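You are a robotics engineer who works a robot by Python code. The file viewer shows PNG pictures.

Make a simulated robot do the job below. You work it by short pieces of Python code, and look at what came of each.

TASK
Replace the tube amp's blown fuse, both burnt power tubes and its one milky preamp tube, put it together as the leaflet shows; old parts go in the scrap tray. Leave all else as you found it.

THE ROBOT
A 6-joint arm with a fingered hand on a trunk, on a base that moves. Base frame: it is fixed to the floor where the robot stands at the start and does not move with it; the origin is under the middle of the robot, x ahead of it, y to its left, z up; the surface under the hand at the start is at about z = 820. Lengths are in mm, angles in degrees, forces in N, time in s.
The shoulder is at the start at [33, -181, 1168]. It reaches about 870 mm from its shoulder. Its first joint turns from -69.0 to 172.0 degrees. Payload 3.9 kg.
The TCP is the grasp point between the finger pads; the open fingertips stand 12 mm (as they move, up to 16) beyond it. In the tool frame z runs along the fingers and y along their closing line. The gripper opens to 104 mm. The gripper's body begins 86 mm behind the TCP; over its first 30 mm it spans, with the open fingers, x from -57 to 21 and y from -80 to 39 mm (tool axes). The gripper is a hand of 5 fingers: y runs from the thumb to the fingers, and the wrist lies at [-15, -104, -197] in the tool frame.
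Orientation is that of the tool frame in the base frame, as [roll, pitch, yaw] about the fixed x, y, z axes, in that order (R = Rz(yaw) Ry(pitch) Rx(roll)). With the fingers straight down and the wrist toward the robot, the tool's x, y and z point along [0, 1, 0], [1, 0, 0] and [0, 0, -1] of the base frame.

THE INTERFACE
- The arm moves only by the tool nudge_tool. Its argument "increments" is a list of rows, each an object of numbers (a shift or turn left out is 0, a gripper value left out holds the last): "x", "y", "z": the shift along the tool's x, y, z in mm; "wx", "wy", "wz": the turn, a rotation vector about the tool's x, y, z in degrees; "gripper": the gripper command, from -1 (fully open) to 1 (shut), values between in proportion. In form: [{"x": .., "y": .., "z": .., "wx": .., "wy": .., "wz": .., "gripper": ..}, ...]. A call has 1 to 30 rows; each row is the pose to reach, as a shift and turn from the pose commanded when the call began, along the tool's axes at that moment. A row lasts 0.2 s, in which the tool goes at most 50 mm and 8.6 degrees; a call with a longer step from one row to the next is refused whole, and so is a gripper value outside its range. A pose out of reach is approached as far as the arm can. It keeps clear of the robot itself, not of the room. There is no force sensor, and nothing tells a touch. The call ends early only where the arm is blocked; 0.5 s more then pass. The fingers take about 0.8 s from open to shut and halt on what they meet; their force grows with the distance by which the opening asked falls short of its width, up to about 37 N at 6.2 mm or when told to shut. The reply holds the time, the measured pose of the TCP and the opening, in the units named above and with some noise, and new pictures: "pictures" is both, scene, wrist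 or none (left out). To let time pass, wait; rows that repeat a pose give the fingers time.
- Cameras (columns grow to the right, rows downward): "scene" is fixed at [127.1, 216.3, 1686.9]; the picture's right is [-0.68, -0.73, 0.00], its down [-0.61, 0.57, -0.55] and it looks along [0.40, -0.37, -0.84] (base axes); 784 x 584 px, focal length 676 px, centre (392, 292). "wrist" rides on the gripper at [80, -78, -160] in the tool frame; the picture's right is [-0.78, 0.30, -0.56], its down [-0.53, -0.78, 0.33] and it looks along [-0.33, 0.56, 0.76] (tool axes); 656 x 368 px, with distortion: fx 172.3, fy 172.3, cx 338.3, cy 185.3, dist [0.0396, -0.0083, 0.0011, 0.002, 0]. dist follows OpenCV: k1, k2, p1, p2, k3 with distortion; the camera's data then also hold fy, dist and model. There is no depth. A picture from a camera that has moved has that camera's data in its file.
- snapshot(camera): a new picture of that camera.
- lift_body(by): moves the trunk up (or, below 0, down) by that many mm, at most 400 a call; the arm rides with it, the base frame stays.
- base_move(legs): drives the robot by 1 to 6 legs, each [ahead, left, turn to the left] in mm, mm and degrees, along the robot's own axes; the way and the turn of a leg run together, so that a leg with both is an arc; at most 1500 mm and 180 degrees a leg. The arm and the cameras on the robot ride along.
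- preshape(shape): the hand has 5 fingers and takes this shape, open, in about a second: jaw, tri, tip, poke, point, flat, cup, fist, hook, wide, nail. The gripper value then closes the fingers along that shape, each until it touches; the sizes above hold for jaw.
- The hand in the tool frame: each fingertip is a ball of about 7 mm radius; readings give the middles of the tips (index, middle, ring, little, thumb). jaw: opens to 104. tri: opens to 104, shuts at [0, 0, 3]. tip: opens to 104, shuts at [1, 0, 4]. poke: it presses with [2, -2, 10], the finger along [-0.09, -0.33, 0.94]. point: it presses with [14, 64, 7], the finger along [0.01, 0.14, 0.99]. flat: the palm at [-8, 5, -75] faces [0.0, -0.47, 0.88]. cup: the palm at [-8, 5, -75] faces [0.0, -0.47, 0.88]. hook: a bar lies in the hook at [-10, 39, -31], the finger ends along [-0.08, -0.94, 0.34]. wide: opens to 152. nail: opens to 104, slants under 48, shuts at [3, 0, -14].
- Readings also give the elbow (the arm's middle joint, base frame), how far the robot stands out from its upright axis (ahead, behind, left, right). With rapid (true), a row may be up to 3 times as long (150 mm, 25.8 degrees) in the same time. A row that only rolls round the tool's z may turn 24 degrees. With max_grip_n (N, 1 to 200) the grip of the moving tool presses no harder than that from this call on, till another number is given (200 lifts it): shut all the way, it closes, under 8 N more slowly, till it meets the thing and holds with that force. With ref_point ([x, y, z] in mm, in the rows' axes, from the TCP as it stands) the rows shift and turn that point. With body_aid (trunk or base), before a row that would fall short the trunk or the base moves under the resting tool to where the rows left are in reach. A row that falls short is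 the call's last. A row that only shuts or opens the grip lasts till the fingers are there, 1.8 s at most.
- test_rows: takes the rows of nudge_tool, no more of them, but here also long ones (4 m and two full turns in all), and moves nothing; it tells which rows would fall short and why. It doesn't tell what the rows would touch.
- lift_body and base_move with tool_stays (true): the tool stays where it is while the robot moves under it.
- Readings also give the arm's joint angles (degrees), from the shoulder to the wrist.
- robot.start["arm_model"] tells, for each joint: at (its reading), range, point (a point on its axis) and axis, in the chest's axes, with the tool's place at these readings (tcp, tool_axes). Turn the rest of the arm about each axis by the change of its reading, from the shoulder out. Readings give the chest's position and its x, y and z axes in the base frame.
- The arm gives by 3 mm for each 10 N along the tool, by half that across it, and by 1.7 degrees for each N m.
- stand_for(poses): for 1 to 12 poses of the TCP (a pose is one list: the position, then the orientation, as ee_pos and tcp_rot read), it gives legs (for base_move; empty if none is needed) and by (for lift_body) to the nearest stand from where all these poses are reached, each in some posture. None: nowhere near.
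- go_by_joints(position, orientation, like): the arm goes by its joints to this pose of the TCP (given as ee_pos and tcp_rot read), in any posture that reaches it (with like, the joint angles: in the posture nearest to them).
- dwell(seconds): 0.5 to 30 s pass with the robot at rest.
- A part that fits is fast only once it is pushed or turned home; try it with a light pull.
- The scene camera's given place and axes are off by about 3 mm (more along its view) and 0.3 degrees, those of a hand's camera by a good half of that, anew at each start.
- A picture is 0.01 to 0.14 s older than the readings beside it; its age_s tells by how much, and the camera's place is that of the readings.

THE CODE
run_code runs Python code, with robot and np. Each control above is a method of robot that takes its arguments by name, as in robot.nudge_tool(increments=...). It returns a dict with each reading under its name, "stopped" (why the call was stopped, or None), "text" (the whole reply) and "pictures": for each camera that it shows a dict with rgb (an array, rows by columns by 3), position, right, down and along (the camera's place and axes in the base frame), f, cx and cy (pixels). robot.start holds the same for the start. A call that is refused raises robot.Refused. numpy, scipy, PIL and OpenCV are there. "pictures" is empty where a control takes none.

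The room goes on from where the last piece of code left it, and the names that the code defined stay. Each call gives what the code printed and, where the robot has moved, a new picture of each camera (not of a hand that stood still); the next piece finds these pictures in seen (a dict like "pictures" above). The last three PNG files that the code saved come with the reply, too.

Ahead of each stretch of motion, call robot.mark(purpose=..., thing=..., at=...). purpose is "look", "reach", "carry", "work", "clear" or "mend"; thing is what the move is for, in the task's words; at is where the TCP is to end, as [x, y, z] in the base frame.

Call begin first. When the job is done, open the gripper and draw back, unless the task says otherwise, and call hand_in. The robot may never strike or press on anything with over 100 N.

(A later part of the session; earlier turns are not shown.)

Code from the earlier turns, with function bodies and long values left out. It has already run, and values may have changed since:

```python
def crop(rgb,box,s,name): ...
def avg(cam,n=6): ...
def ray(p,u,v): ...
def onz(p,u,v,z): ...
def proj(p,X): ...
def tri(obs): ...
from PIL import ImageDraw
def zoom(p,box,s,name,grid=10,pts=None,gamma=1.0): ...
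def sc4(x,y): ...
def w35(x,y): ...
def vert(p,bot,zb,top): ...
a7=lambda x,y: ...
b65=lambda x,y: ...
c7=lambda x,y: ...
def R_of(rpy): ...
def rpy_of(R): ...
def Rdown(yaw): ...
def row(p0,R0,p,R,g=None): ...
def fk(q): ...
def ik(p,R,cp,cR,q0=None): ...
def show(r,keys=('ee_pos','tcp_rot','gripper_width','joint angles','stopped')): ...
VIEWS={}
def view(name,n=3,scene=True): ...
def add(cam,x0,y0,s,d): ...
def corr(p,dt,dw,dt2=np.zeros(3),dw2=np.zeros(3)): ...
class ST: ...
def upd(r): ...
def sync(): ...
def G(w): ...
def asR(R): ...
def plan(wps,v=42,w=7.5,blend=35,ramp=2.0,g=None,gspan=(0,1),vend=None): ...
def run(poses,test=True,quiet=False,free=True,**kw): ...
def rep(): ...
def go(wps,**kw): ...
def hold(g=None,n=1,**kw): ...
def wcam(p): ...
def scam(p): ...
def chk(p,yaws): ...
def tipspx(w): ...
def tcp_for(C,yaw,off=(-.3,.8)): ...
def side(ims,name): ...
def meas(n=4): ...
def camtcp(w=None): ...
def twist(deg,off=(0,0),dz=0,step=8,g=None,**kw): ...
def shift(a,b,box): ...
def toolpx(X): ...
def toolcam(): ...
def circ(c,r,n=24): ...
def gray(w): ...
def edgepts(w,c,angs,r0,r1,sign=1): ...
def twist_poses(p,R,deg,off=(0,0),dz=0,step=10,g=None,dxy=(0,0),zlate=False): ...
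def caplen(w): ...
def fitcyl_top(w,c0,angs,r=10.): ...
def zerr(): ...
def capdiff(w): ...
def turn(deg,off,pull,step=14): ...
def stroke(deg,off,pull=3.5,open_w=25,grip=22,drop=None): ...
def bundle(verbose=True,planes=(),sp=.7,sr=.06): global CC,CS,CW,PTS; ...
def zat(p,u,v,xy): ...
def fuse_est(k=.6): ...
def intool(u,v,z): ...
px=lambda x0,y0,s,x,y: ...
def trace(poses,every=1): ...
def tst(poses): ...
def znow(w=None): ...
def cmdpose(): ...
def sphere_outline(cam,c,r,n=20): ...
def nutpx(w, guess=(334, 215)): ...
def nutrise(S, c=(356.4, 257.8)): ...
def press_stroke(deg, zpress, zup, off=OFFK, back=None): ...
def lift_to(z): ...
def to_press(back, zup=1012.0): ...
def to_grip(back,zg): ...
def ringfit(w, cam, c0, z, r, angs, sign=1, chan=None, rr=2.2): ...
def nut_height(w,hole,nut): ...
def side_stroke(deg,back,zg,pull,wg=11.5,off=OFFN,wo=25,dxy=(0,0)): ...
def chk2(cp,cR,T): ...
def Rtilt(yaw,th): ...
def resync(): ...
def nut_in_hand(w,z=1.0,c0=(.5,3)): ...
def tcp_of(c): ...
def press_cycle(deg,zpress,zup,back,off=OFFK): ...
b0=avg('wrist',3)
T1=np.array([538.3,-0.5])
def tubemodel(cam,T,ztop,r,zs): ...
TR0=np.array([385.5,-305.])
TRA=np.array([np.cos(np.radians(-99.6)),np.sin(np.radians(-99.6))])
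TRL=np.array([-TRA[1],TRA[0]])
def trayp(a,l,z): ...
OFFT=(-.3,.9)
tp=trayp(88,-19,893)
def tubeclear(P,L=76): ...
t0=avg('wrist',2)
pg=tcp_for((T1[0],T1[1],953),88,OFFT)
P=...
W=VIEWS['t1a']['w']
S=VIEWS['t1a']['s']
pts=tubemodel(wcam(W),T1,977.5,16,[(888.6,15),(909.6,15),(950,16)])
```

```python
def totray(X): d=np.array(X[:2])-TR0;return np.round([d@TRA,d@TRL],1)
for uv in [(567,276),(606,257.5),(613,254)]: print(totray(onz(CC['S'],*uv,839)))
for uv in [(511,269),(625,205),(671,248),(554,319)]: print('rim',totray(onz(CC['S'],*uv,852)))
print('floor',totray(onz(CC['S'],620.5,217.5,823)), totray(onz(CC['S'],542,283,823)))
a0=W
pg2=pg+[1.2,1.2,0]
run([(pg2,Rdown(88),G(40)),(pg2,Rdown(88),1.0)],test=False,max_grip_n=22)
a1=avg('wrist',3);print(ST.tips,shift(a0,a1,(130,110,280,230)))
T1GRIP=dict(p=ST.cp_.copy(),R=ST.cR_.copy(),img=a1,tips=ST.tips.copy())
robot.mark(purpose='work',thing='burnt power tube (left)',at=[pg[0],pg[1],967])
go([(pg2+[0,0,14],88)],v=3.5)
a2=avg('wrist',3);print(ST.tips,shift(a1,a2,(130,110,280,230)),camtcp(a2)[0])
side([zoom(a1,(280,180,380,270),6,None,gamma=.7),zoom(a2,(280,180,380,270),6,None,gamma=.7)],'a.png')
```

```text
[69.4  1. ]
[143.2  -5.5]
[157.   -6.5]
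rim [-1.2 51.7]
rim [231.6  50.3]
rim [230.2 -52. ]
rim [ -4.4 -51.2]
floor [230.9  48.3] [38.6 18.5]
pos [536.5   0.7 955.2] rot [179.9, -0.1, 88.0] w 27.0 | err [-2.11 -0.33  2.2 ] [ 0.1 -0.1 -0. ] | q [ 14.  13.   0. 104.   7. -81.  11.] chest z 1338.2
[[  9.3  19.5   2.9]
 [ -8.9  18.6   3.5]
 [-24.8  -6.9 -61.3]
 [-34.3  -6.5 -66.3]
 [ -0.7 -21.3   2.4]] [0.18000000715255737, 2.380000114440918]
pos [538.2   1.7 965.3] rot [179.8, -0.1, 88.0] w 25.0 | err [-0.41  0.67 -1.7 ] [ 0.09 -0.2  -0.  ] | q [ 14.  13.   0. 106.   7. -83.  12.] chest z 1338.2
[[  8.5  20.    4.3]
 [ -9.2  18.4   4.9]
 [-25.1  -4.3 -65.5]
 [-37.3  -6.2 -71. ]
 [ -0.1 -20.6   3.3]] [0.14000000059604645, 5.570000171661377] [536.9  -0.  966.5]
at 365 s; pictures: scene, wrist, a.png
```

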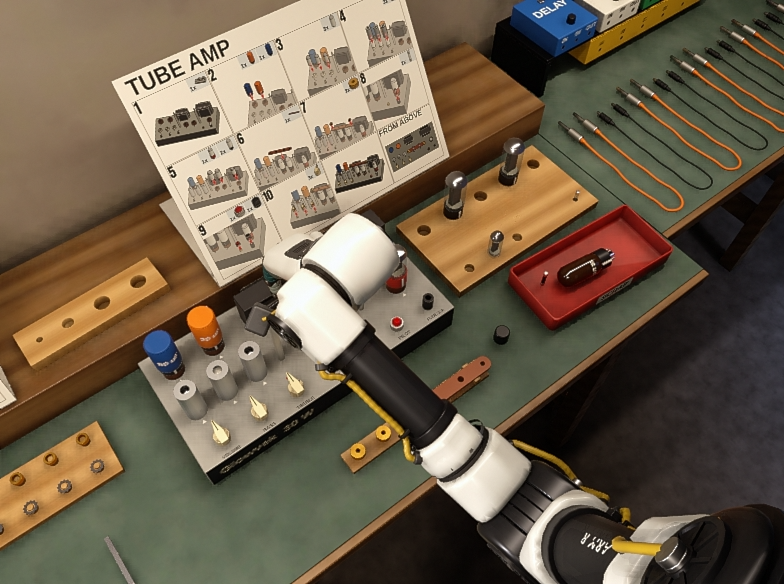

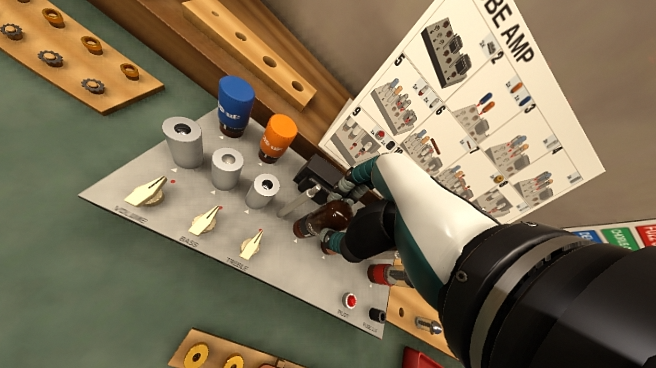

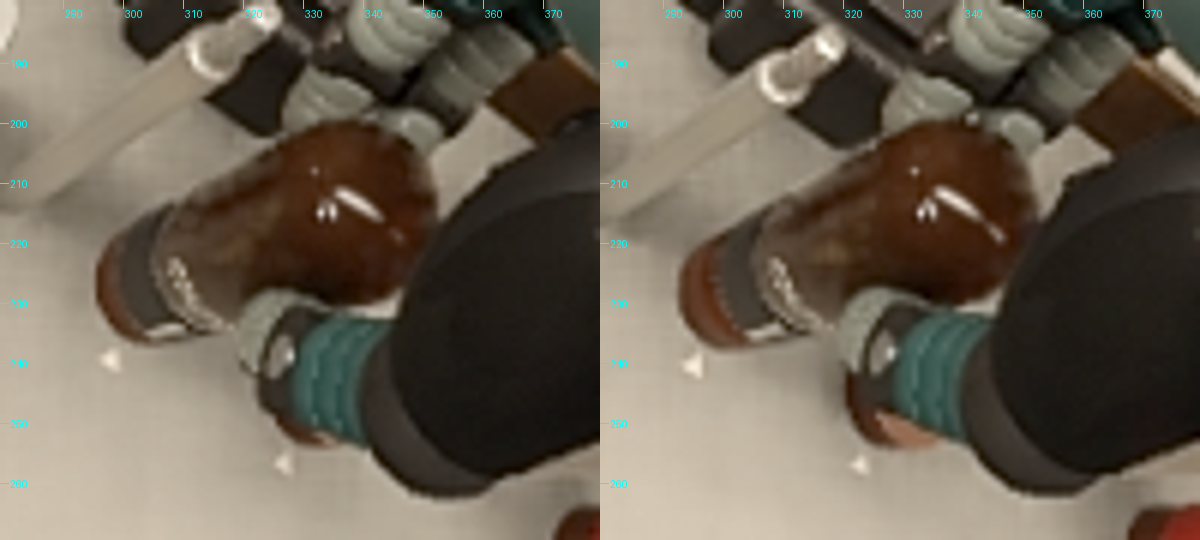

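```python
RT=Rtilt(80.4,52)
robot.mark(purpose='carry',thing='burnt power tube (left)',at=trayp(143,28,876).round(1).tolist())
P=plan([(pg2+[0,0,46],88,14),((470,-35,1000),Rtilt(88,4),40),((420,-195,968),Rtilt(84,30),60),(trayp(110,26,930),RT,30),(trayp(143,28,893),RT)],v=42,w=7)
trace(P);print(tst(P));tubeclear(P)
run(P)
view('tr3');W=VIEWS['tr3']['w'];S=VIEWS['tr3']['s']
zoom(W,(220,130,420,300),5,'a.png',gamma=.7)
zoom(S,(470,160,700,340),5,'b.png',gamma=.8)
```

```text
[539.   1. 978.] [ 16.  14. 106.   8. -84.  12.] e0 elbow[ 154.    3. 1038.]
[524.  -7. 999.] [ 15.  17. 111.   9. -89.  13.] e0 elbow[ 150.  -11. 1040.]
[488. -28. 999.] [  8.  22. 118.  11. -89.  16.] e0 elbow[ 115.  -45. 1039.]
[463. -60. 995.] [  1.  29. 122.  11. -87.  19.] e0 elbow[  85.  -83. 1049.]
[450. -99. 987.] [ -4.  34. 121.   9. -84.  20.] e0 elbow[  66. -113. 1064.]
[ 438. -138.  979.] [ -9.  39. 120.   6. -80.  22.] e0 elbow[  47. -140. 1082.]
[ 427. -178.  972.] [-14.  45. 118.   4. -76.  26.] e0 elbow[  32. -165. 1104.]
[ 418. -218.  964.] [-19.  50. 114.   1. -72.  30.] e0 elbow[  23. -188. 1130.]
[ 412. -259.  957.] [-23.  55. 110.  -0. -67.  34.] e0 elbow[  19. -206. 1154.]
[ 407. -299.  950.] [-25.  58. 104.  -2. -62.  36.] e0 elbow[  18. -216. 1169.]
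[ 402. -340.  943.] [-26.  59.  97.  -5. -58.  37.] e0 elbow[  18. -218. 1174.]
[ 397. -381.  936.] [-25.  58.  90.  -9. -53.  37.] e0 elbow[  20. -215. 1169.]
[ 393. -420.  923.] [-21.  55.  80. -14. -47.  35.] e0 elbow[  25. -206. 1154.]
[ 390. -443.  901.] [-17.  52.  71. -18. -40.  34.] e0 elbow[  33. -193. 1136.]
[ 389. -451.  893.] [-15.  51.  67. -19. -38.  34.] e0 elbow[  38. -188. 1130.]
['every row is in reach']
[539.   1. 902.] [524.  -8. 923.] [488. -32. 923.] [462. -71. 920.] [ 448. -118.  914.] [ 435. -165.  908.] [ 423. -212.  904.] [ 414. -258.  900.] [ 407. -303.  896.] [ 400. -348.  892.] [ 394. -393.  889.] [ 388. -437.  886.] [ 383. -479.  876.] [ 380. -502.  855.] [ 379. -510.  846.] pos [ 388.2 -449.6  893.5] rot [179.9, 51.9, 80.4] w 26.9 | err [-1.06  1.07  0.5 ] [ 0.09 -0.08  0.08] | q [-17.  52.   0.  70. -19. -40.  35.] chest z 1337.3
at 369 s; pictures: scene, wrist, a.png, b.png
```

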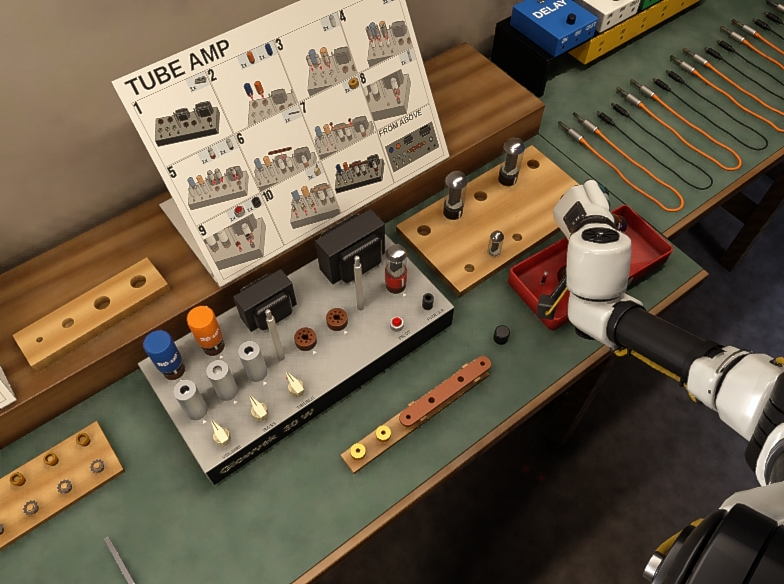

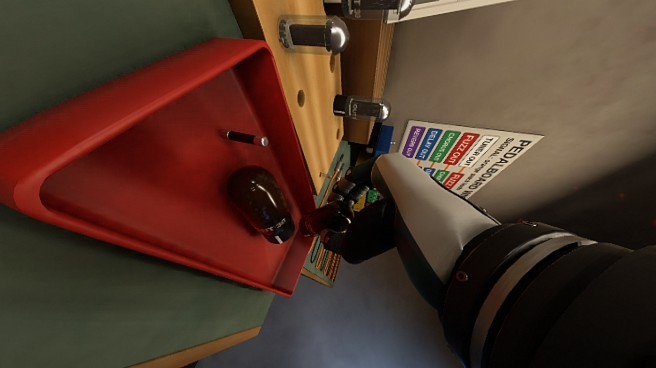

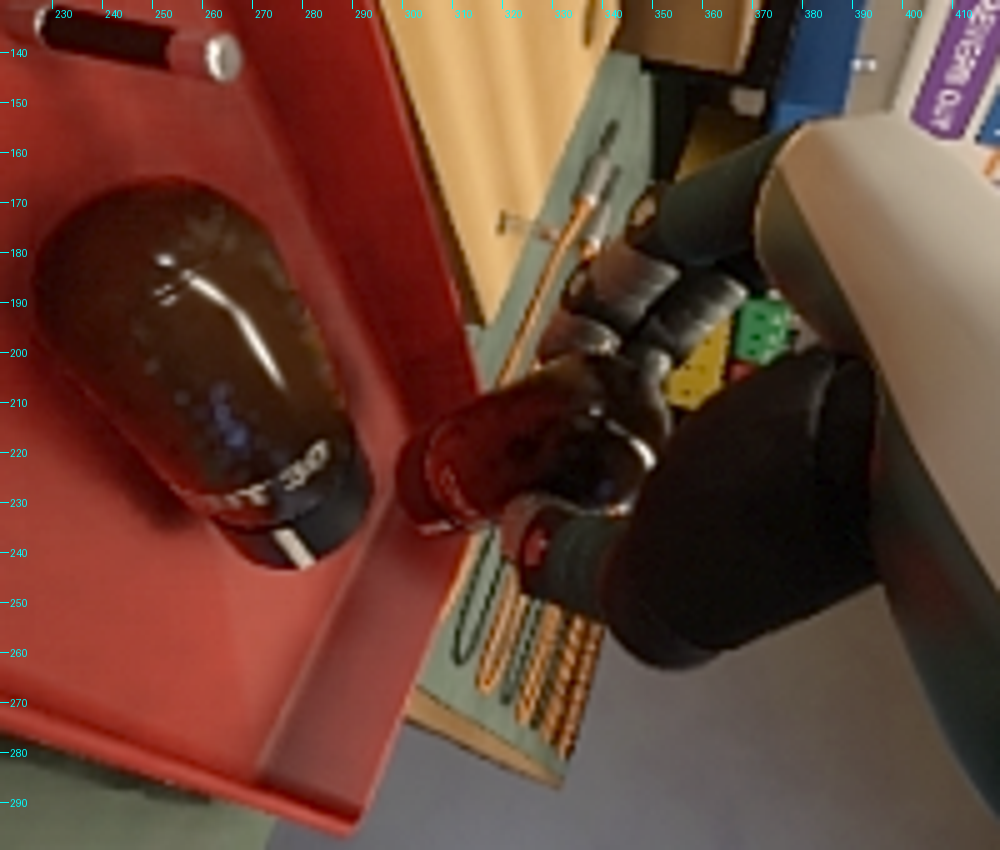

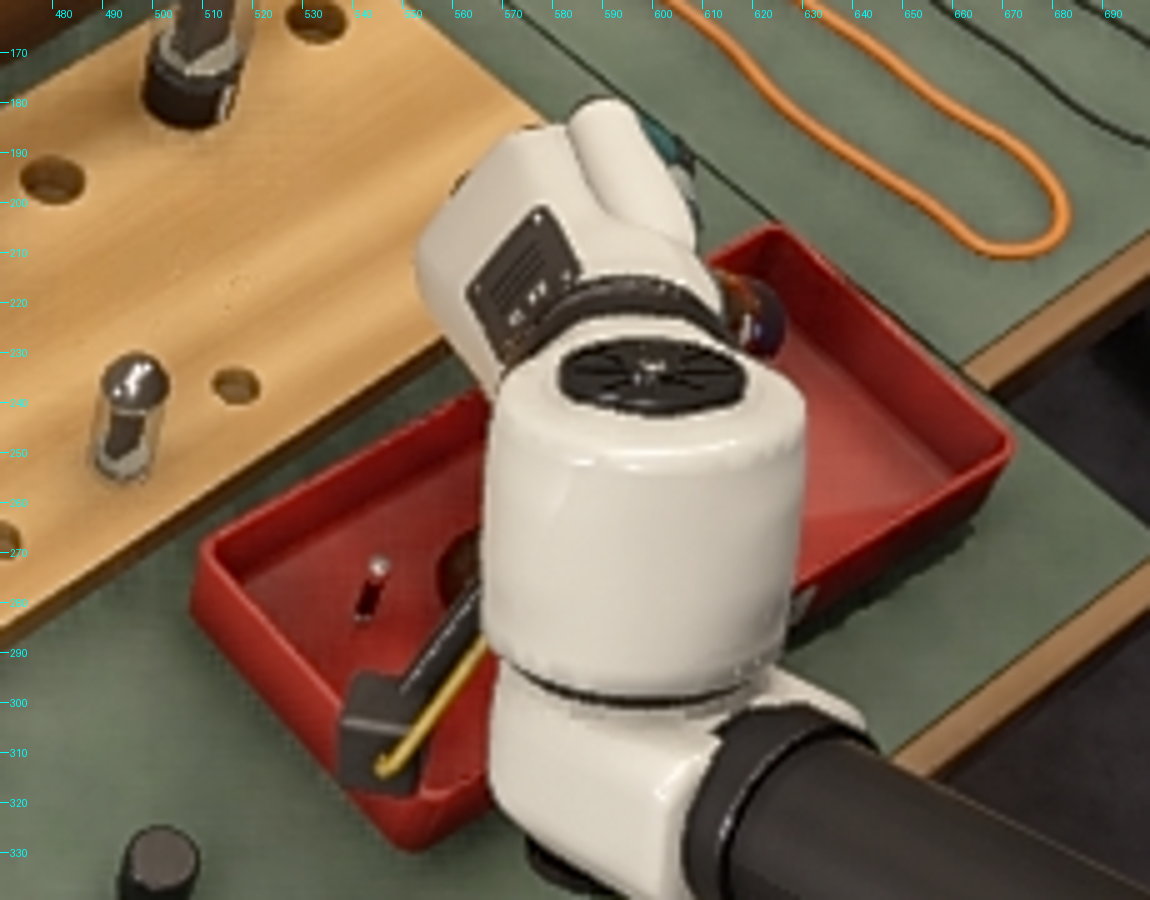

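```python
go([(trayp(143,28,874.5),RT)],v=9)
robot.mark(purpose='clear',thing='burnt power tube (left)',at=trayp(143,28,874.5).round(1).tolist())
run([(ST.cp_,ST.cR_,G(w)) for w in (30,36,42)],test=False)
view('tr4');W=VIEWS['tr4']['w'];S=VIEWS['tr4']['s']
zoom(W,(220,130,420,300),5,'a.png',gamma=.6)
zoom(S,(160,320,290,440),9,'b.png',gamma=.8)
zoom(VIEWS['t1a']['w'],(140,90,300,230),7,'c.png',gamma=.8)
```

```text
pos [ 390.  -448.8  874.9] rot [179.8, 52.1, 80.2] w 27.4 | err [0.74 1.87 0.4 ] [-0.12 -0.1  -0.04] | q [-13.  48.   0.  65. -23. -37.  35.] chest z 1337.3
pos [ 390.  -449.2  873.5] rot [179.9, 52.0, 80.3] w 43.5 | err [ 0.74  1.47 -1.  ] [-0.01 -0.06 -0.02] | q [-13.  48.   0.  65. -23. -36.  35.] chest z 1337.3
at 372 s; pictures: scene, wrist, a.png, b.png, c.png
```

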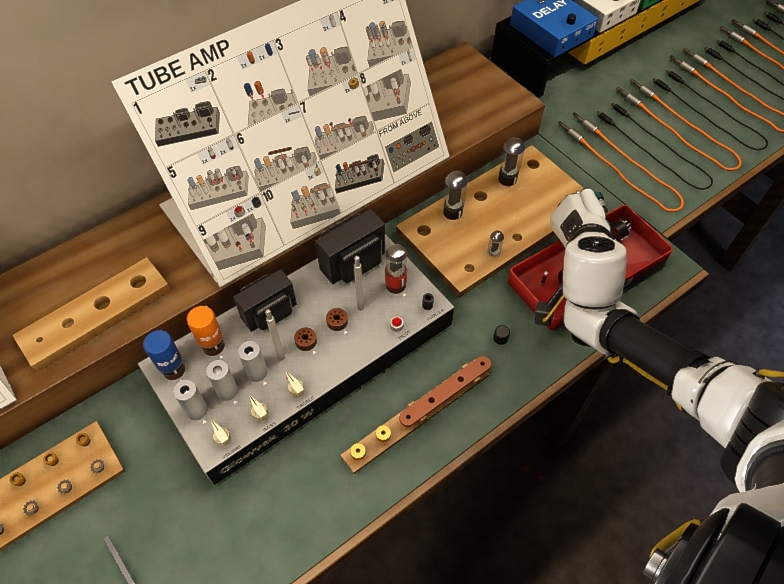

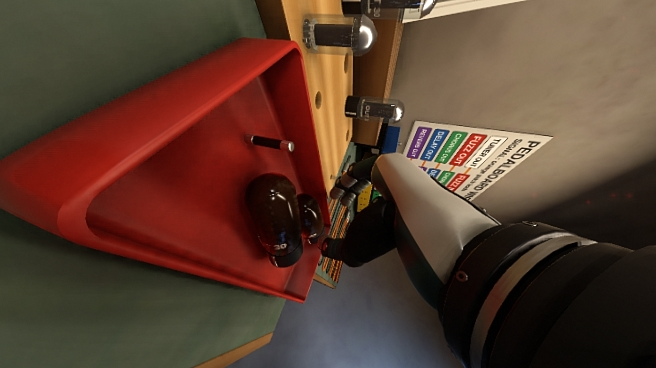

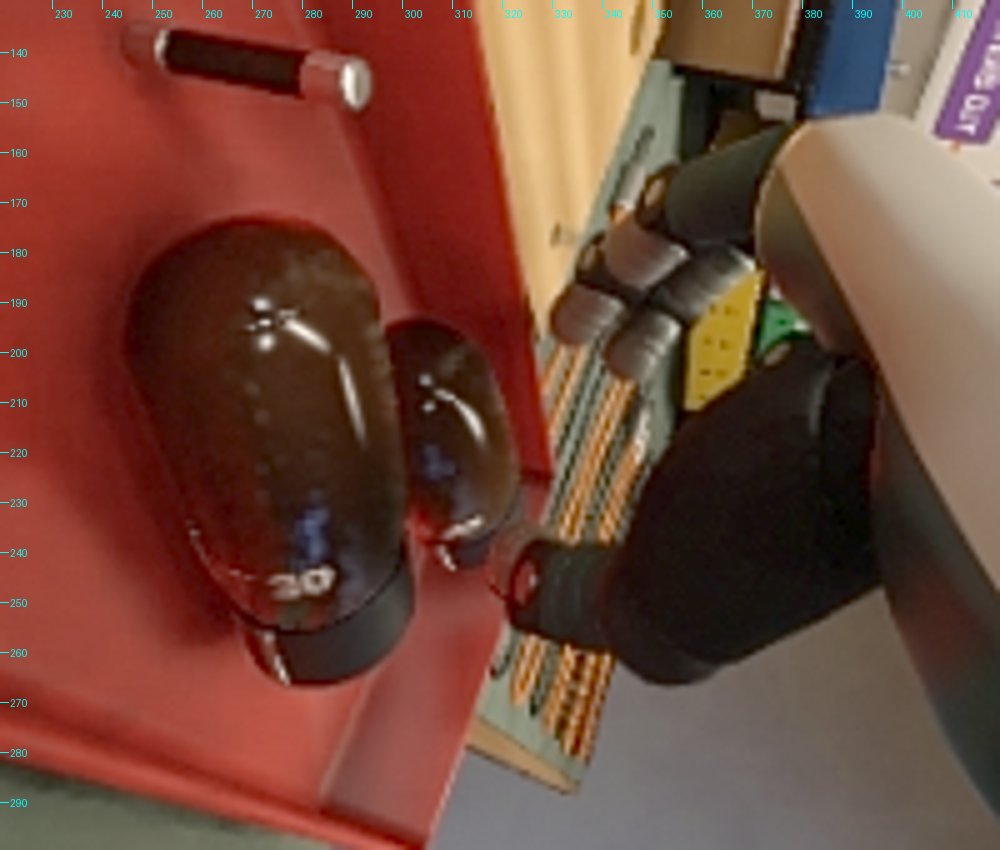

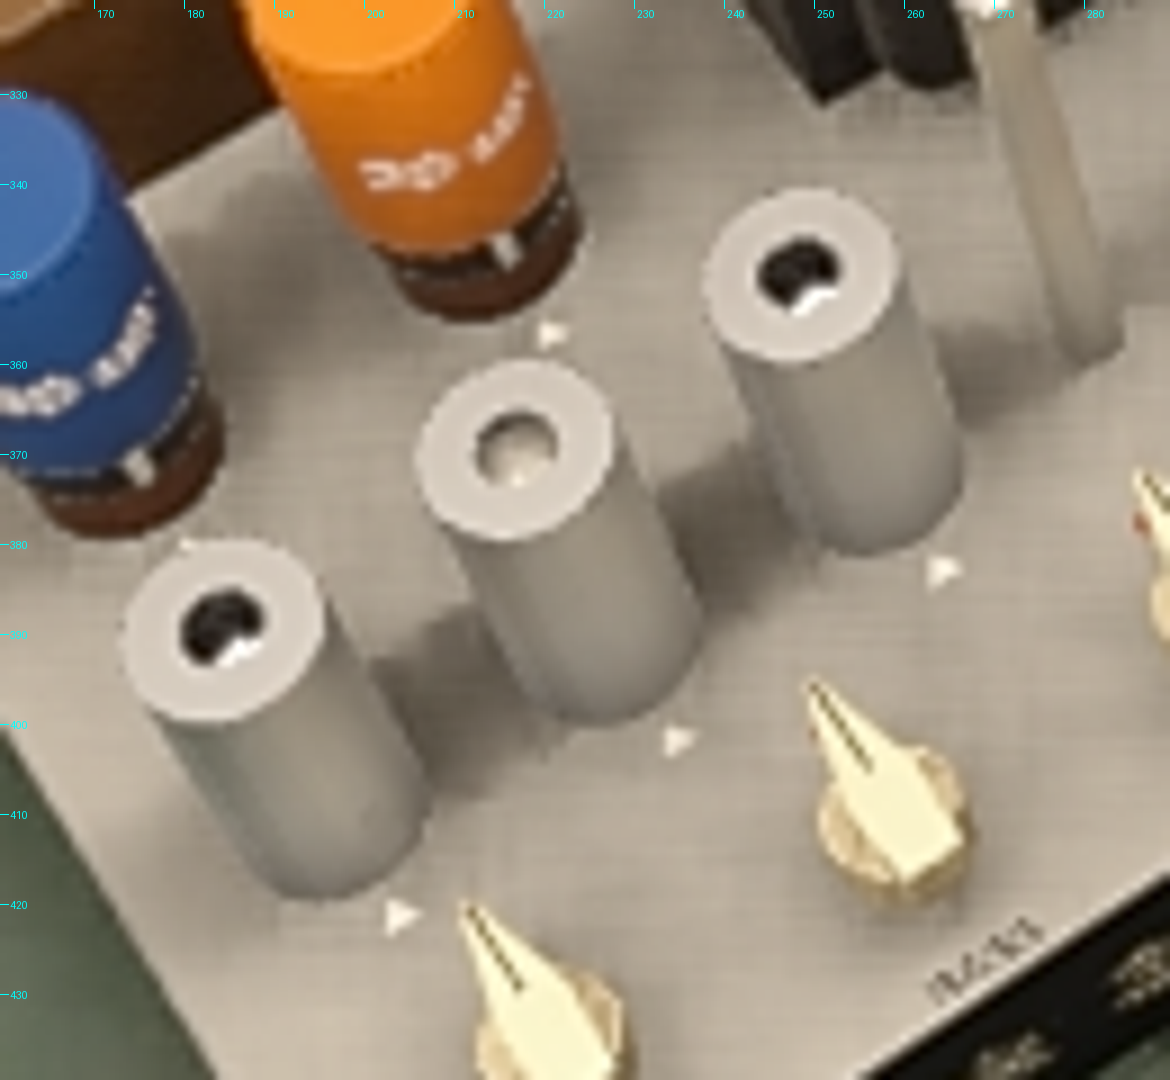

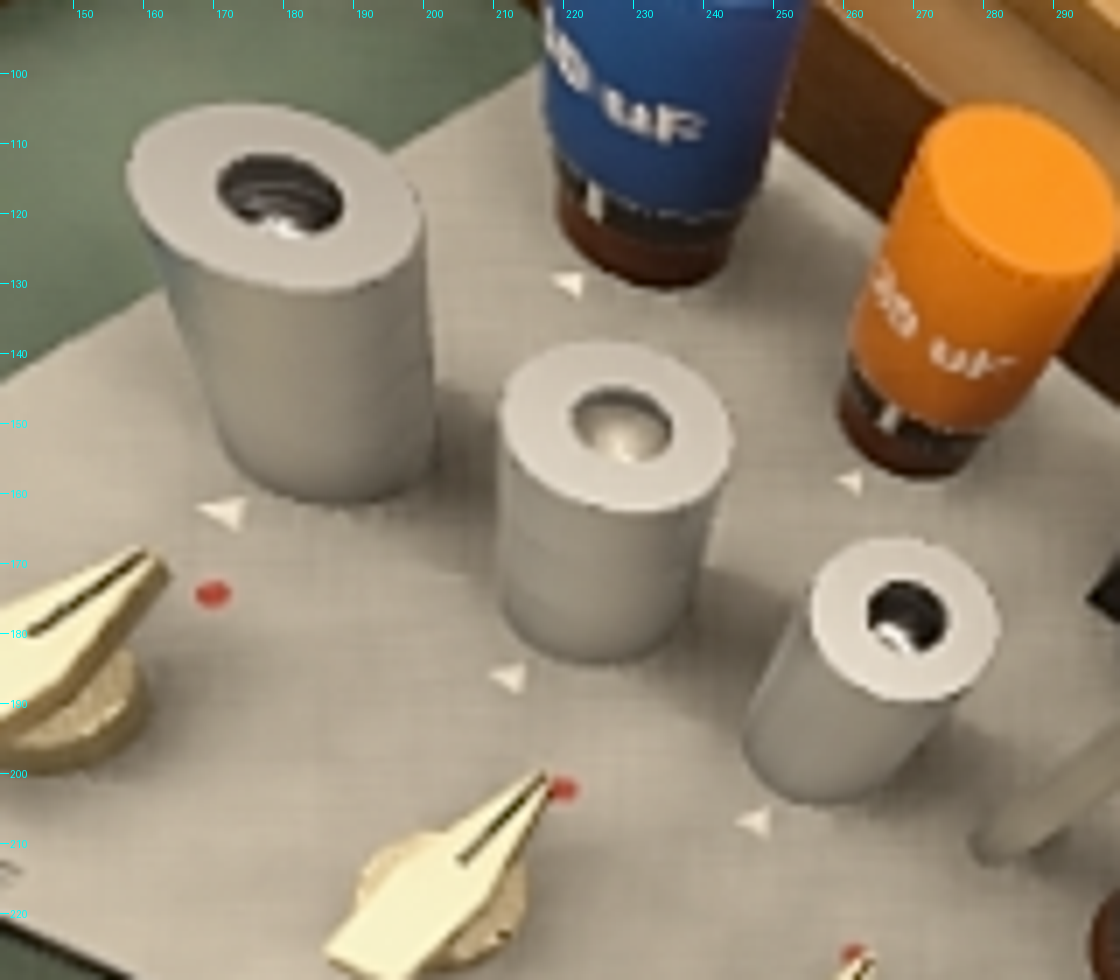

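```python
def tool2px(cam,p,R,X): return proj(cam,np.array(p)+np.atleast_2d(X)@R.T)
ims=[]
for nm,box in [('tr1',(560,210,630,290)),('tr2',(560,215,630,295)),('tr4',(560,180,630,260))]:
    p,R=camtcp(VIEWS[nm]['w'])
    im=zoom(VIEWS[nm]['s'],box,8,None,gamma=.6,grid=0);d=ImageDraw.Draw(im)
    for y in range(-20,61,20):
        for z in range(-80,1,20):
            u,v=tool2px(CC['S'],p,R,[-43,y,z]);X=(u-box[0]+.5)*8;Y=(v-box[1]+.5)*8
            d.ellipse([X-2,Y-2,X+2,Y+2],fill=(0,255,0));d.text((X+3,Y),f'{y},{z}',fill=(255,255,0))
    ims.append(im)
side(ims,'a.png')
SH=np.array([550.2,121.8])
for z in (915,925,1000): chk((550,122,z),[84,90,95,100,105,110,120,130])
```

```text
(550, 122, 915)  84:[ 17. -10.  92. -18. -72.  13.] 90:[ 17.  -8.  93. -13. -73.   7.] 95:[ 17.  -7.  94.  -8. -74.   2.] 100:[ 17.  -5.  94.  -4. -74.  -3.] 105:[ 17.  -4.  94.   1. -75.  -8.] 110:[ 18.  -2.  95.   6. -76. -12.] 120:[ 19.   1.  94.  14. -79. -21.] 130:[ 21.   3.  92.  23. -81. -30.]
(550, 122, 925)  84:[ 18. -10.  93. -18. -74.  12.] 90:[ 17.  -9.  94. -13. -75.   6.] 95:[ 17.  -7.  95.  -8. -75.   1.] 100:[ 18.  -6.  95.  -4. -76.  -3.] 105:[ 18.  -4.  96.   1. -77.  -8.] 110:[ 18.  -2.  96.   5. -78. -12.] 120:[ 19.   1.  95.  14. -80. -21.] 130:[ 21.   3.  94.  23. -83. -30.]
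(550, 122, 1000)  84:[ 23. -11. 100. -19. -86.   9.] 90:[ 23. -10. 101. -14. -87.   4.] 95:[ 23.  -8. 102.  -9. -88.   0.] 100:[ 23.  -6. 103.  -4. -89.  -4.] 105:[ 23.  -5. 103.   0. -90.  -7.] 110:[ 23.  -3. 103.   5. -90. -11.] 120:[ 24.   1. 103.  14. -92. -18.] 130:[ 26.   4. 101.  23. -94. -25.]
at 372 s; pictures: a.png
```

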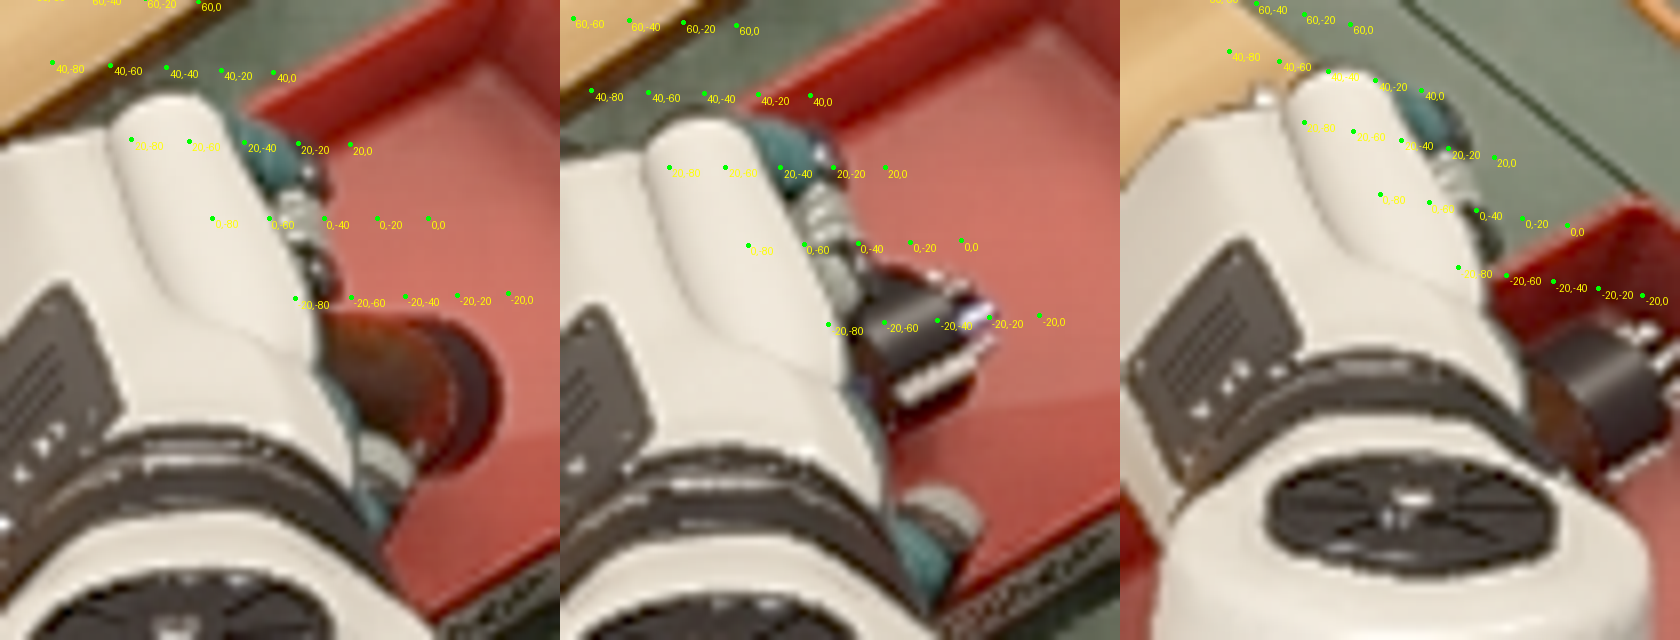

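```python
chk((405,105,872),[100,110,120]);chk((400,95,872),[100,110,120])
OFFS=(-.3,1.0)
pg=tcp_for((SH[0],SH[1],926),100,OFFS)
robot.mark(purpose='reach',thing='shield of the milky preamp tube',at=pg.round(1).tolist())
P=plan([(trayp(110,26,918),RT,25),((425,-190,960),Rtilt(88,26),60),((472,75,992),100,40),((pg[0]-6,pg[1],980),100,22),((pg[0],pg[1],955),100,8),(pg,100)],v=44,w=7.5,g=G(44),gspan=(.2,.6))
trace(P);print(tst(P))
```

```text
(405, 105, 872)  100:[ -9.  -9. 117.  -5. -71.  -7.] 110:[ -8.  -4. 118.   5. -73. -15.] 120:[ -8.   1. 118.  14. -76. -22.]
(400, 95, 872)  100:[-10.  -6. 118.  -3. -71.  -6.] 110:[-10.  -2. 119.   7. -73. -13.] 120:[ -9.   3. 119.  16. -75. -21.]
[ 390. -444.  884.] [-14.  49.  68. -21. -39.  34.] e0 elbow[  37. -186. 1121.]
[ 392. -423.  909.] [-19.  53.  78. -16. -46.  34.] e0 elbow[  26. -200. 1138.]
[ 398. -384.  924.] [-23.  56.  88. -10. -52.  35.] e0 elbow[  19. -212. 1156.]
[ 404. -342.  932.] [-25.  58.  96.  -5. -55.  36.] e0 elbow[  17. -218. 1166.]
[ 409. -300.  940.] [-26.  58. 103.  -1. -59.  36.] e0 elbow[  17. -220. 1169.]
[ 415. -258.  947.] [-25.  57. 109.   2. -62.  35.] e0 elbow[  18. -217. 1163.]
[ 421. -217.  955.] [-21.  54. 114.   5. -66.  31.] e0 elbow[  20. -204. 1145.]
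[ 428. -175.  961.] [-17.  47. 118.   7. -71.  26.] e0 elbow[  26. -181. 1115.]
[ 435. -133.  967.] [-11.  40. 121.   8. -76.  19.] e0 elbow[  37. -147. 1083.]
[443. -91. 972.] [ -6.  31. 122.   8. -81.  13.] e0 elbow[  53. -106. 1054.]
[450. -49. 977.] [ -1.  23. 123.   7. -86.   8.] e0 elbow[  70.  -61. 1034.]
[457.  -7. 982.] [  3.  15. 123.   6. -89.   4.] e0 elbow[  87.  -16. 1021.]
[465.  35. 987.] [  7.   8. 122.   4. -92.   1.] e0 elbow[ 102.   29. 1016.]
[481.  74. 989.] [ 11.   1. 119.   2. -92.  -2.] e0 elbow[ 120.   72. 1018.]
[513. 102. 985.] [ 16.  -4. 111.  -2. -90.  -4.] e0 elbow[ 145.  103. 1029.]
[545. 122. 970.] [ 20.  -6. 101.  -4. -84.  -4.] e0 elbow[ 164.  119. 1039.]
[549. 122. 938.] [ 18.  -6.  97.  -4. -78.  -3.] e0 elbow[ 156.  115. 1035.]
[549. 122. 926.] [ 18.  -6.  96.  -4. -76.  -3.] e0 elbow[ 153.  114. 1033.]
['every row is in reach']
at 372 s; pictures: scene, wrist
```

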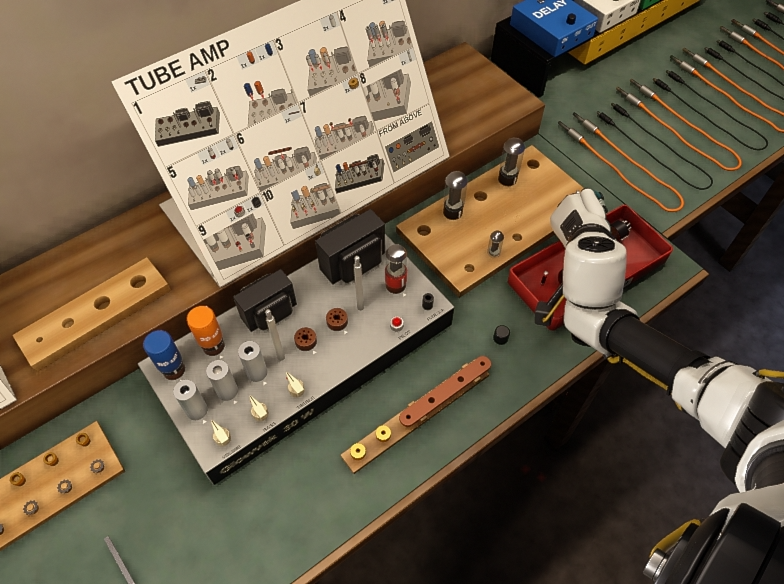

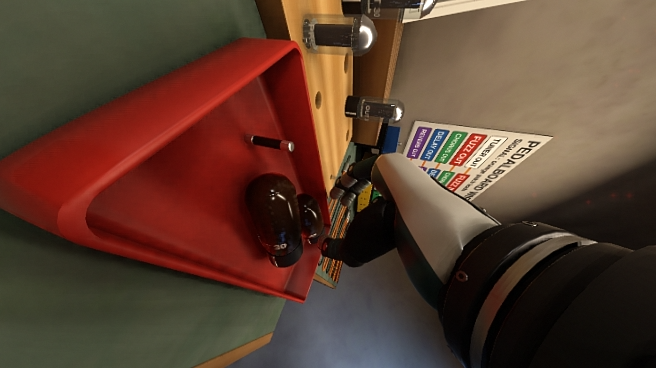

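```python
run(P)
view('sh0');W=VIEWS['sh0']['w'];S=VIEWS['sh0']['s']
pts=np.concatenate([proj(wcam(W),circ((SH[0],SH[1],z),14)) for z in (873.6,936.5)])
zoom(W,(250,140,420,300),6,'a.png',pts=pts,gamma=.8)
zoom(S,(470,180,700,340),5,'b.png',gamma=.8)
print(camtcp(W)[0],ST.tips)
```

```text
pos [550.  122.  925.3] rot [-179.9, -0.1, 100.0] w 44.9 | err [ 0.84  0.08 -0.7 ] [0.08 0.12 0.  ] | q [ 18.  -6.   0.  96.  -4. -76.  -3.] chest z 1337.1
[550.9 122.4 925. ] [[  8.4  29.8   4.1]
 [ -8.9  29.6   3.1]
 [-25.   -7.  -56. ]
 [-36.   -7.9 -62.4]
 [  0.3 -30.2   3.6]]
at 376 s; pictures: scene, wrist, a.png, b.png
```

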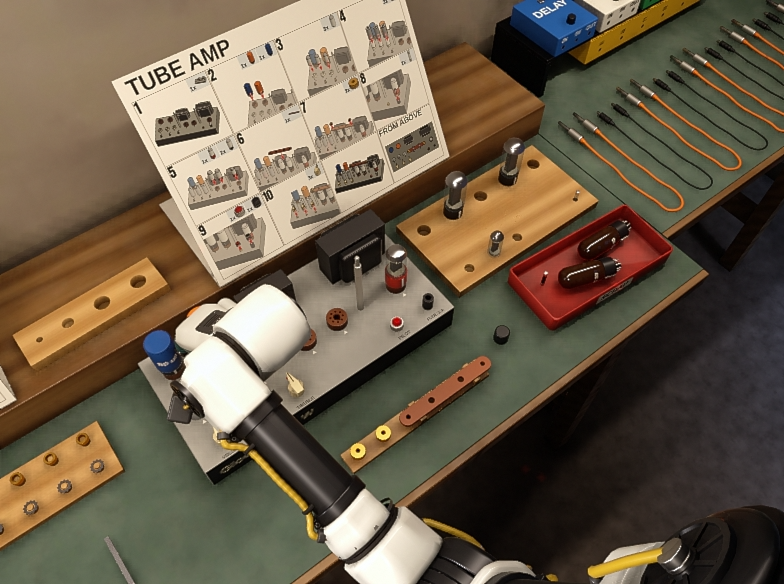

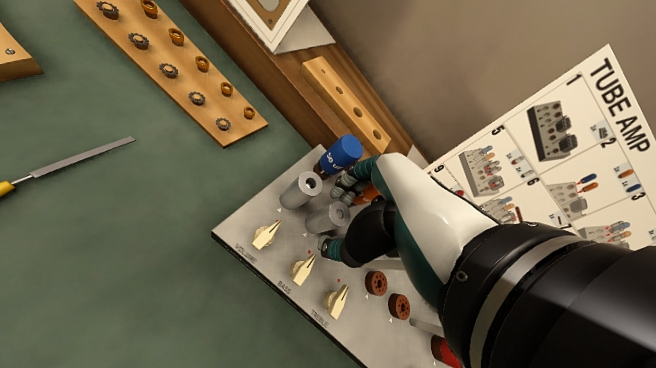

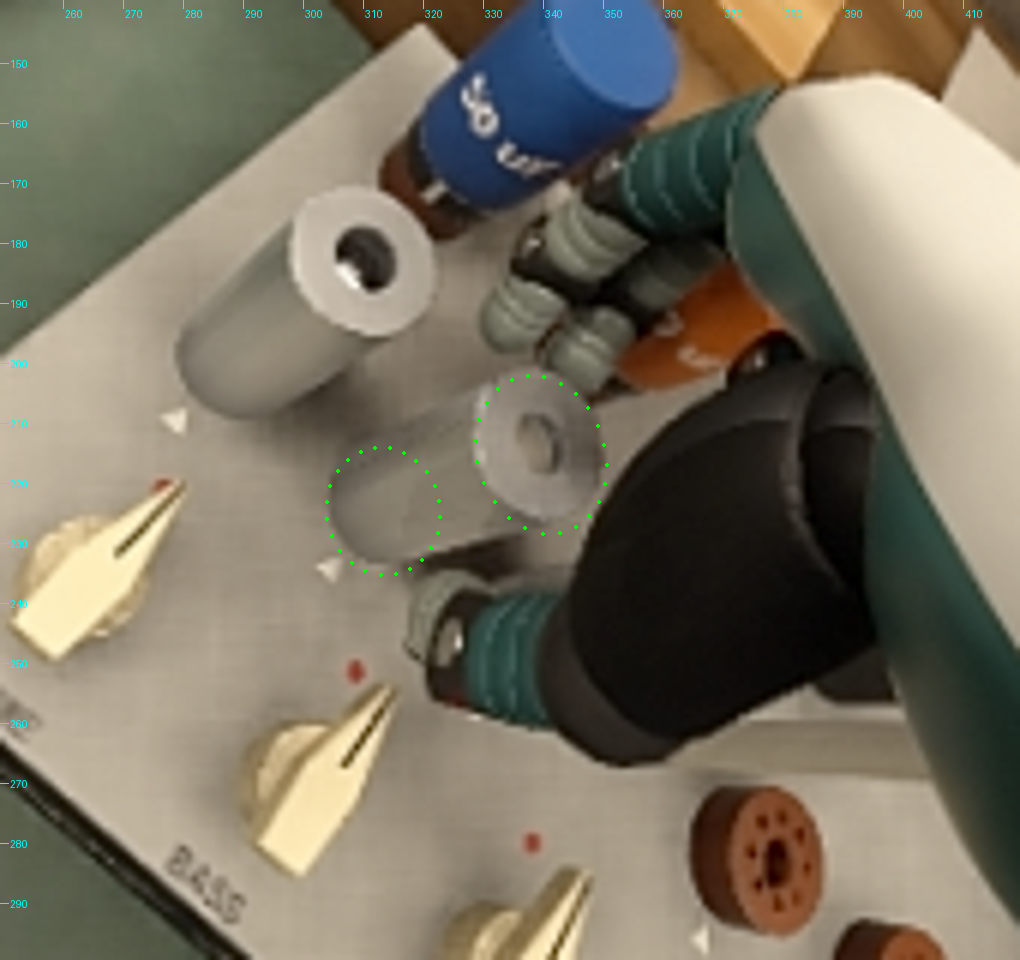

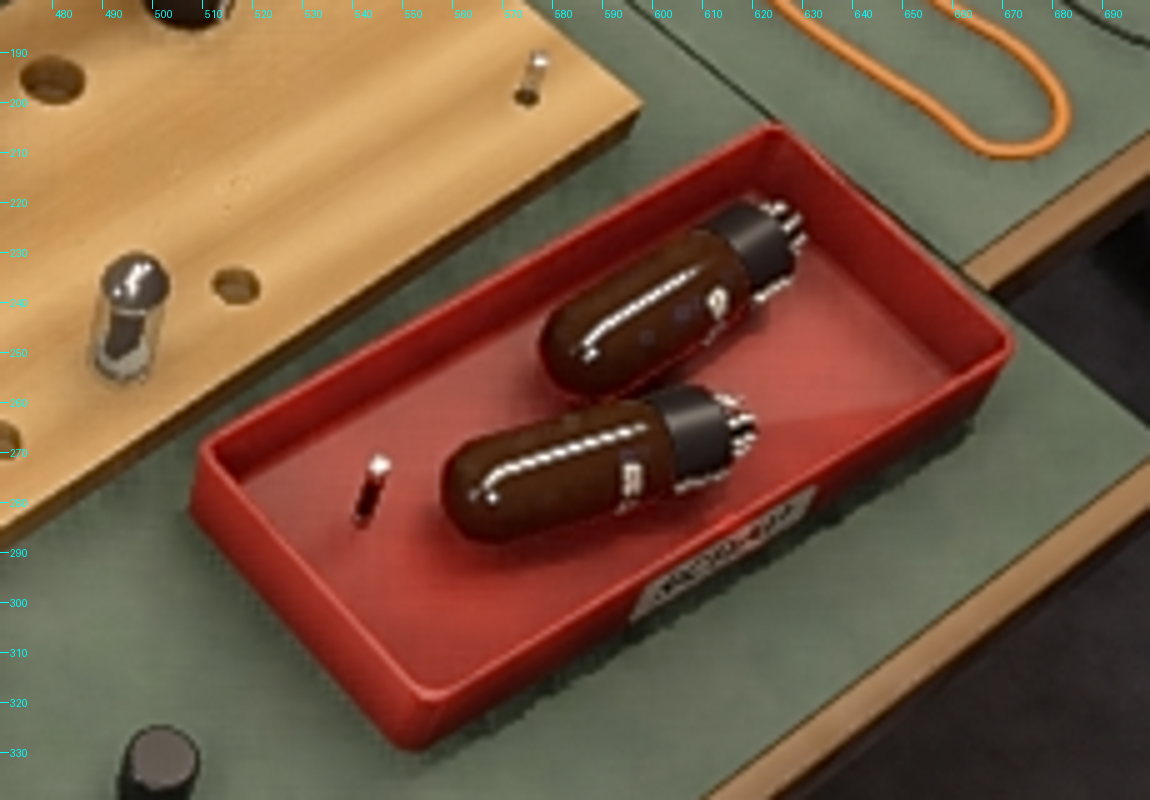

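```python
a0=W
hold(1.0,max_grip_n=18)
a1=avg('wrist',4);print(ST.tips,shift(a0,a1,(215,180,290,300)))
SHGRIP=dict(p=ST.cp_.copy(),R=ST.cR_.copy(),img=a1,tips=ST.tips.copy())
robot.mark(purpose='work',thing='shield of the milky preamp tube',at=[pg[0],pg[1],932])
go([(pg+[0,0,6],100)],v=3)
a2=avg('wrist',4);print(ST.tips,shift(a1,a2,(215,180,290,300)),camtcp(a2)[0])
side([zoom(a1,(280,180,380,270),6,None,gamma=.8),zoom(a2,(280,180,380,270),6,None,gamma=.8)],'a.png')
```

```text
pos [549.1 121.  925.4] rot [180.0, -0.1, 100.0] w 22.0 | err [-0.06 -0.92 -0.6 ] [0.1  0.02 0.  ] | q [ 18.  -6.   0.  96.  -4. -77.  -3.] chest z 1337.1
[[  9.1  17.5   3. ]
 [ -8.9  16.7   2.9]
 [-24.   -7.7 -61.4]
 [-36.   -7.  -65.5]
 [  0.3 -16.7   2.6]] [-0.23999999463558197, -0.15000000596046448]
pos [549.9 122.1 931.3] rot [-179.9, -0.1, 100.0] w 21.8 | err [ 0.74  0.18 -0.7 ] [0.08 0.12 0.  ] | q [ 18.  -6.   0.  97.  -4. -78.  -3.] chest z 1337.1
[[  9.1  17.5   3. ]
 [ -8.9  16.7   2.9]
 [-24.8  -5.3 -64.7]
 [-36.9  -5.4 -70. ]
 [  0.3 -16.7   2.6]] [0.009999999776482582, -0.009999999776482582] [549.6 122.4 931.7]
at 379 s; pictures: scene, wrist, a.png
```

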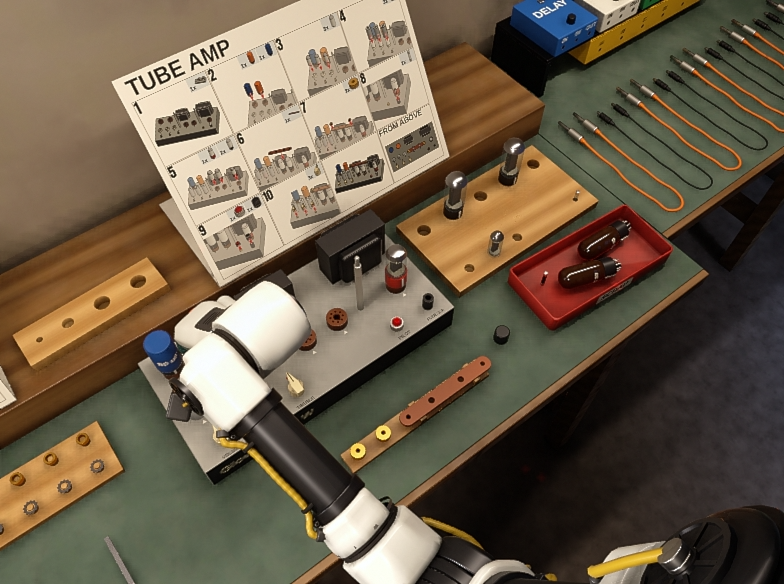

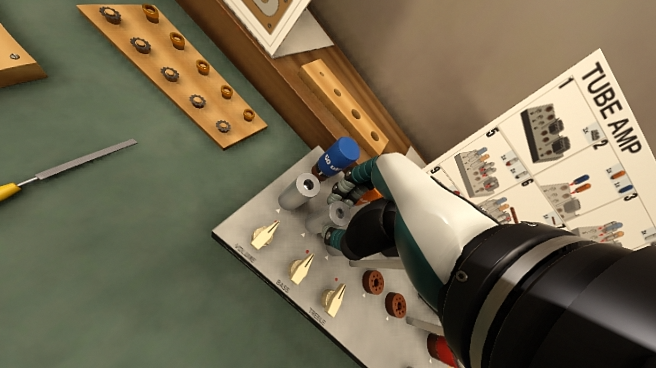

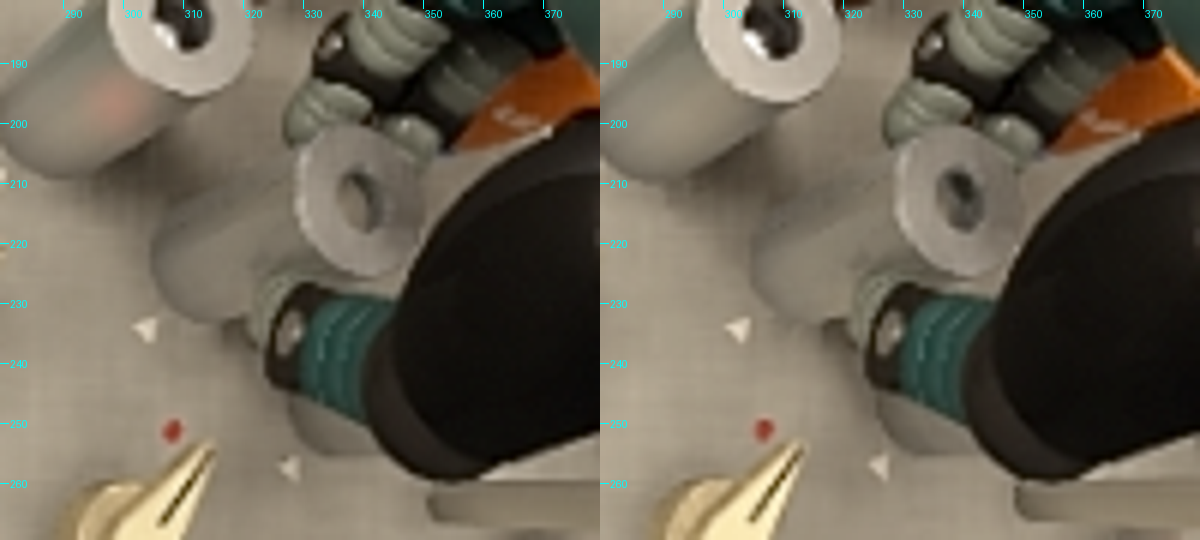

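```python
robot.mark(purpose='carry',thing='shield of the milky preamp tube',at=[400,95,872.5])
P=plan([((pg[0],pg[1],1004),100,12),((470,108,985),105,40),((400,95,925),110,30),((400,95,878),110)],v=30)
trace(P);print(tst(P))
run(P)
b0=avg('wrist',3)
go([((400,95,872.5),110)],v=3)
view('sh1');W=VIEWS['sh1']['w'];S=VIEWS['sh1']['s']
print(camtcp(b0)[0],camtcp(W)[0],shift(b0,W,(330,30,520,130)))
side([zoom(b0,(280,180,380,270),6,None,gamma=.8),zoom(W,(280,180,380,270),6,None,gamma=.8)],'a.png')
zoom(S,(180,335,280,425),11,'b.png',gamma=.8)
```

```text
[549. 122. 940.] [ 18.  -5.  97.  -3. -79.  -3.] e0 elbow[ 157.  115. 1035.]
[549. 122. 961.] [ 20.  -5. 100.  -3. -82.  -3.] e0 elbow[ 164.  117. 1038.]
[549. 122. 990.] [ 22.  -6. 102.  -4. -87.  -3.] e0 elbow[ 175.  120. 1044.]
[ 530.  119. 1000.] [ 20.  -5. 108.  -3. -91.  -5.] e0 elbow[ 166.  118. 1039.]
[503. 114. 993.] [ 16.  -5. 113.  -1. -92.  -6.] e0 elbow[ 142.  113. 1029.]
[477. 109. 983.] [ 11.  -4. 118.   1. -92.  -8.] e0 elbow[ 117.  106. 1020.]
[453. 105. 970.] [  6.  -4. 122.   2. -91.  -9.] e0 elbow[  89.   98. 1013.]
[432. 101. 952.] [  1.  -3. 124.   4. -88. -10.] e0 elbow[  61.   88. 1008.]
[411.  97. 933.] [ -4.  -2. 125.   6. -85. -11.] e0 elbow[  34.   78. 1006.]
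[400.  95. 907.] [ -8.  -1. 124.   7. -80. -12.] e0 elbow[  13.   72. 1007.]
[400.  95. 886.] [ -9.  -1. 121.   7. -76. -13.] e0 elbow[   6.   70. 1007.]
[400.  95. 878.] [-10.  -1. 120.   8. -74. -13.] e0 elbow[   4.   70. 1007.]
["would fall short: row 8, 9, 10, 11, 12 (row 8: the arm would meet the robot's body; short by 21.0 mm and 1.0 degrees; the last pose is in reach with the trunk moved by -100.0 mm; with body_aid the rob"]
TEST: would fall short: row 8, 9, 10, 11, 12 (row 8: the arm would meet the robot's body; short by 21.0 mm and 1.0 degrees; the last pose is in reach with the trunk moved by -100.0 mm; with body_aid the robot looks for a place from which the rows are in reach)
fingertips at the last pose, as now bent (base frame): [[414.0, 109.0, 875.0], [418.0, 92.0, 875.0], [404.0, 69.0, 943.0], [408.0, 58.0, 948.0], 
Traceback (most recent call last):
  File "code120", line 4, in <module>
    run(P)
    ~~~^^^
  File "code14", line 41, in run
    if 'fall short' in t and 'no row' not in t and 'none' not in t[:40]: print('TEST:',t[:400]);raise RuntimeError('reach')
                                                                                                ^^^^^^^^^^^^^^^^^^^^^^^^^^^
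RuntimeError: reach
at 379 s; pictures: scene, wrist
```

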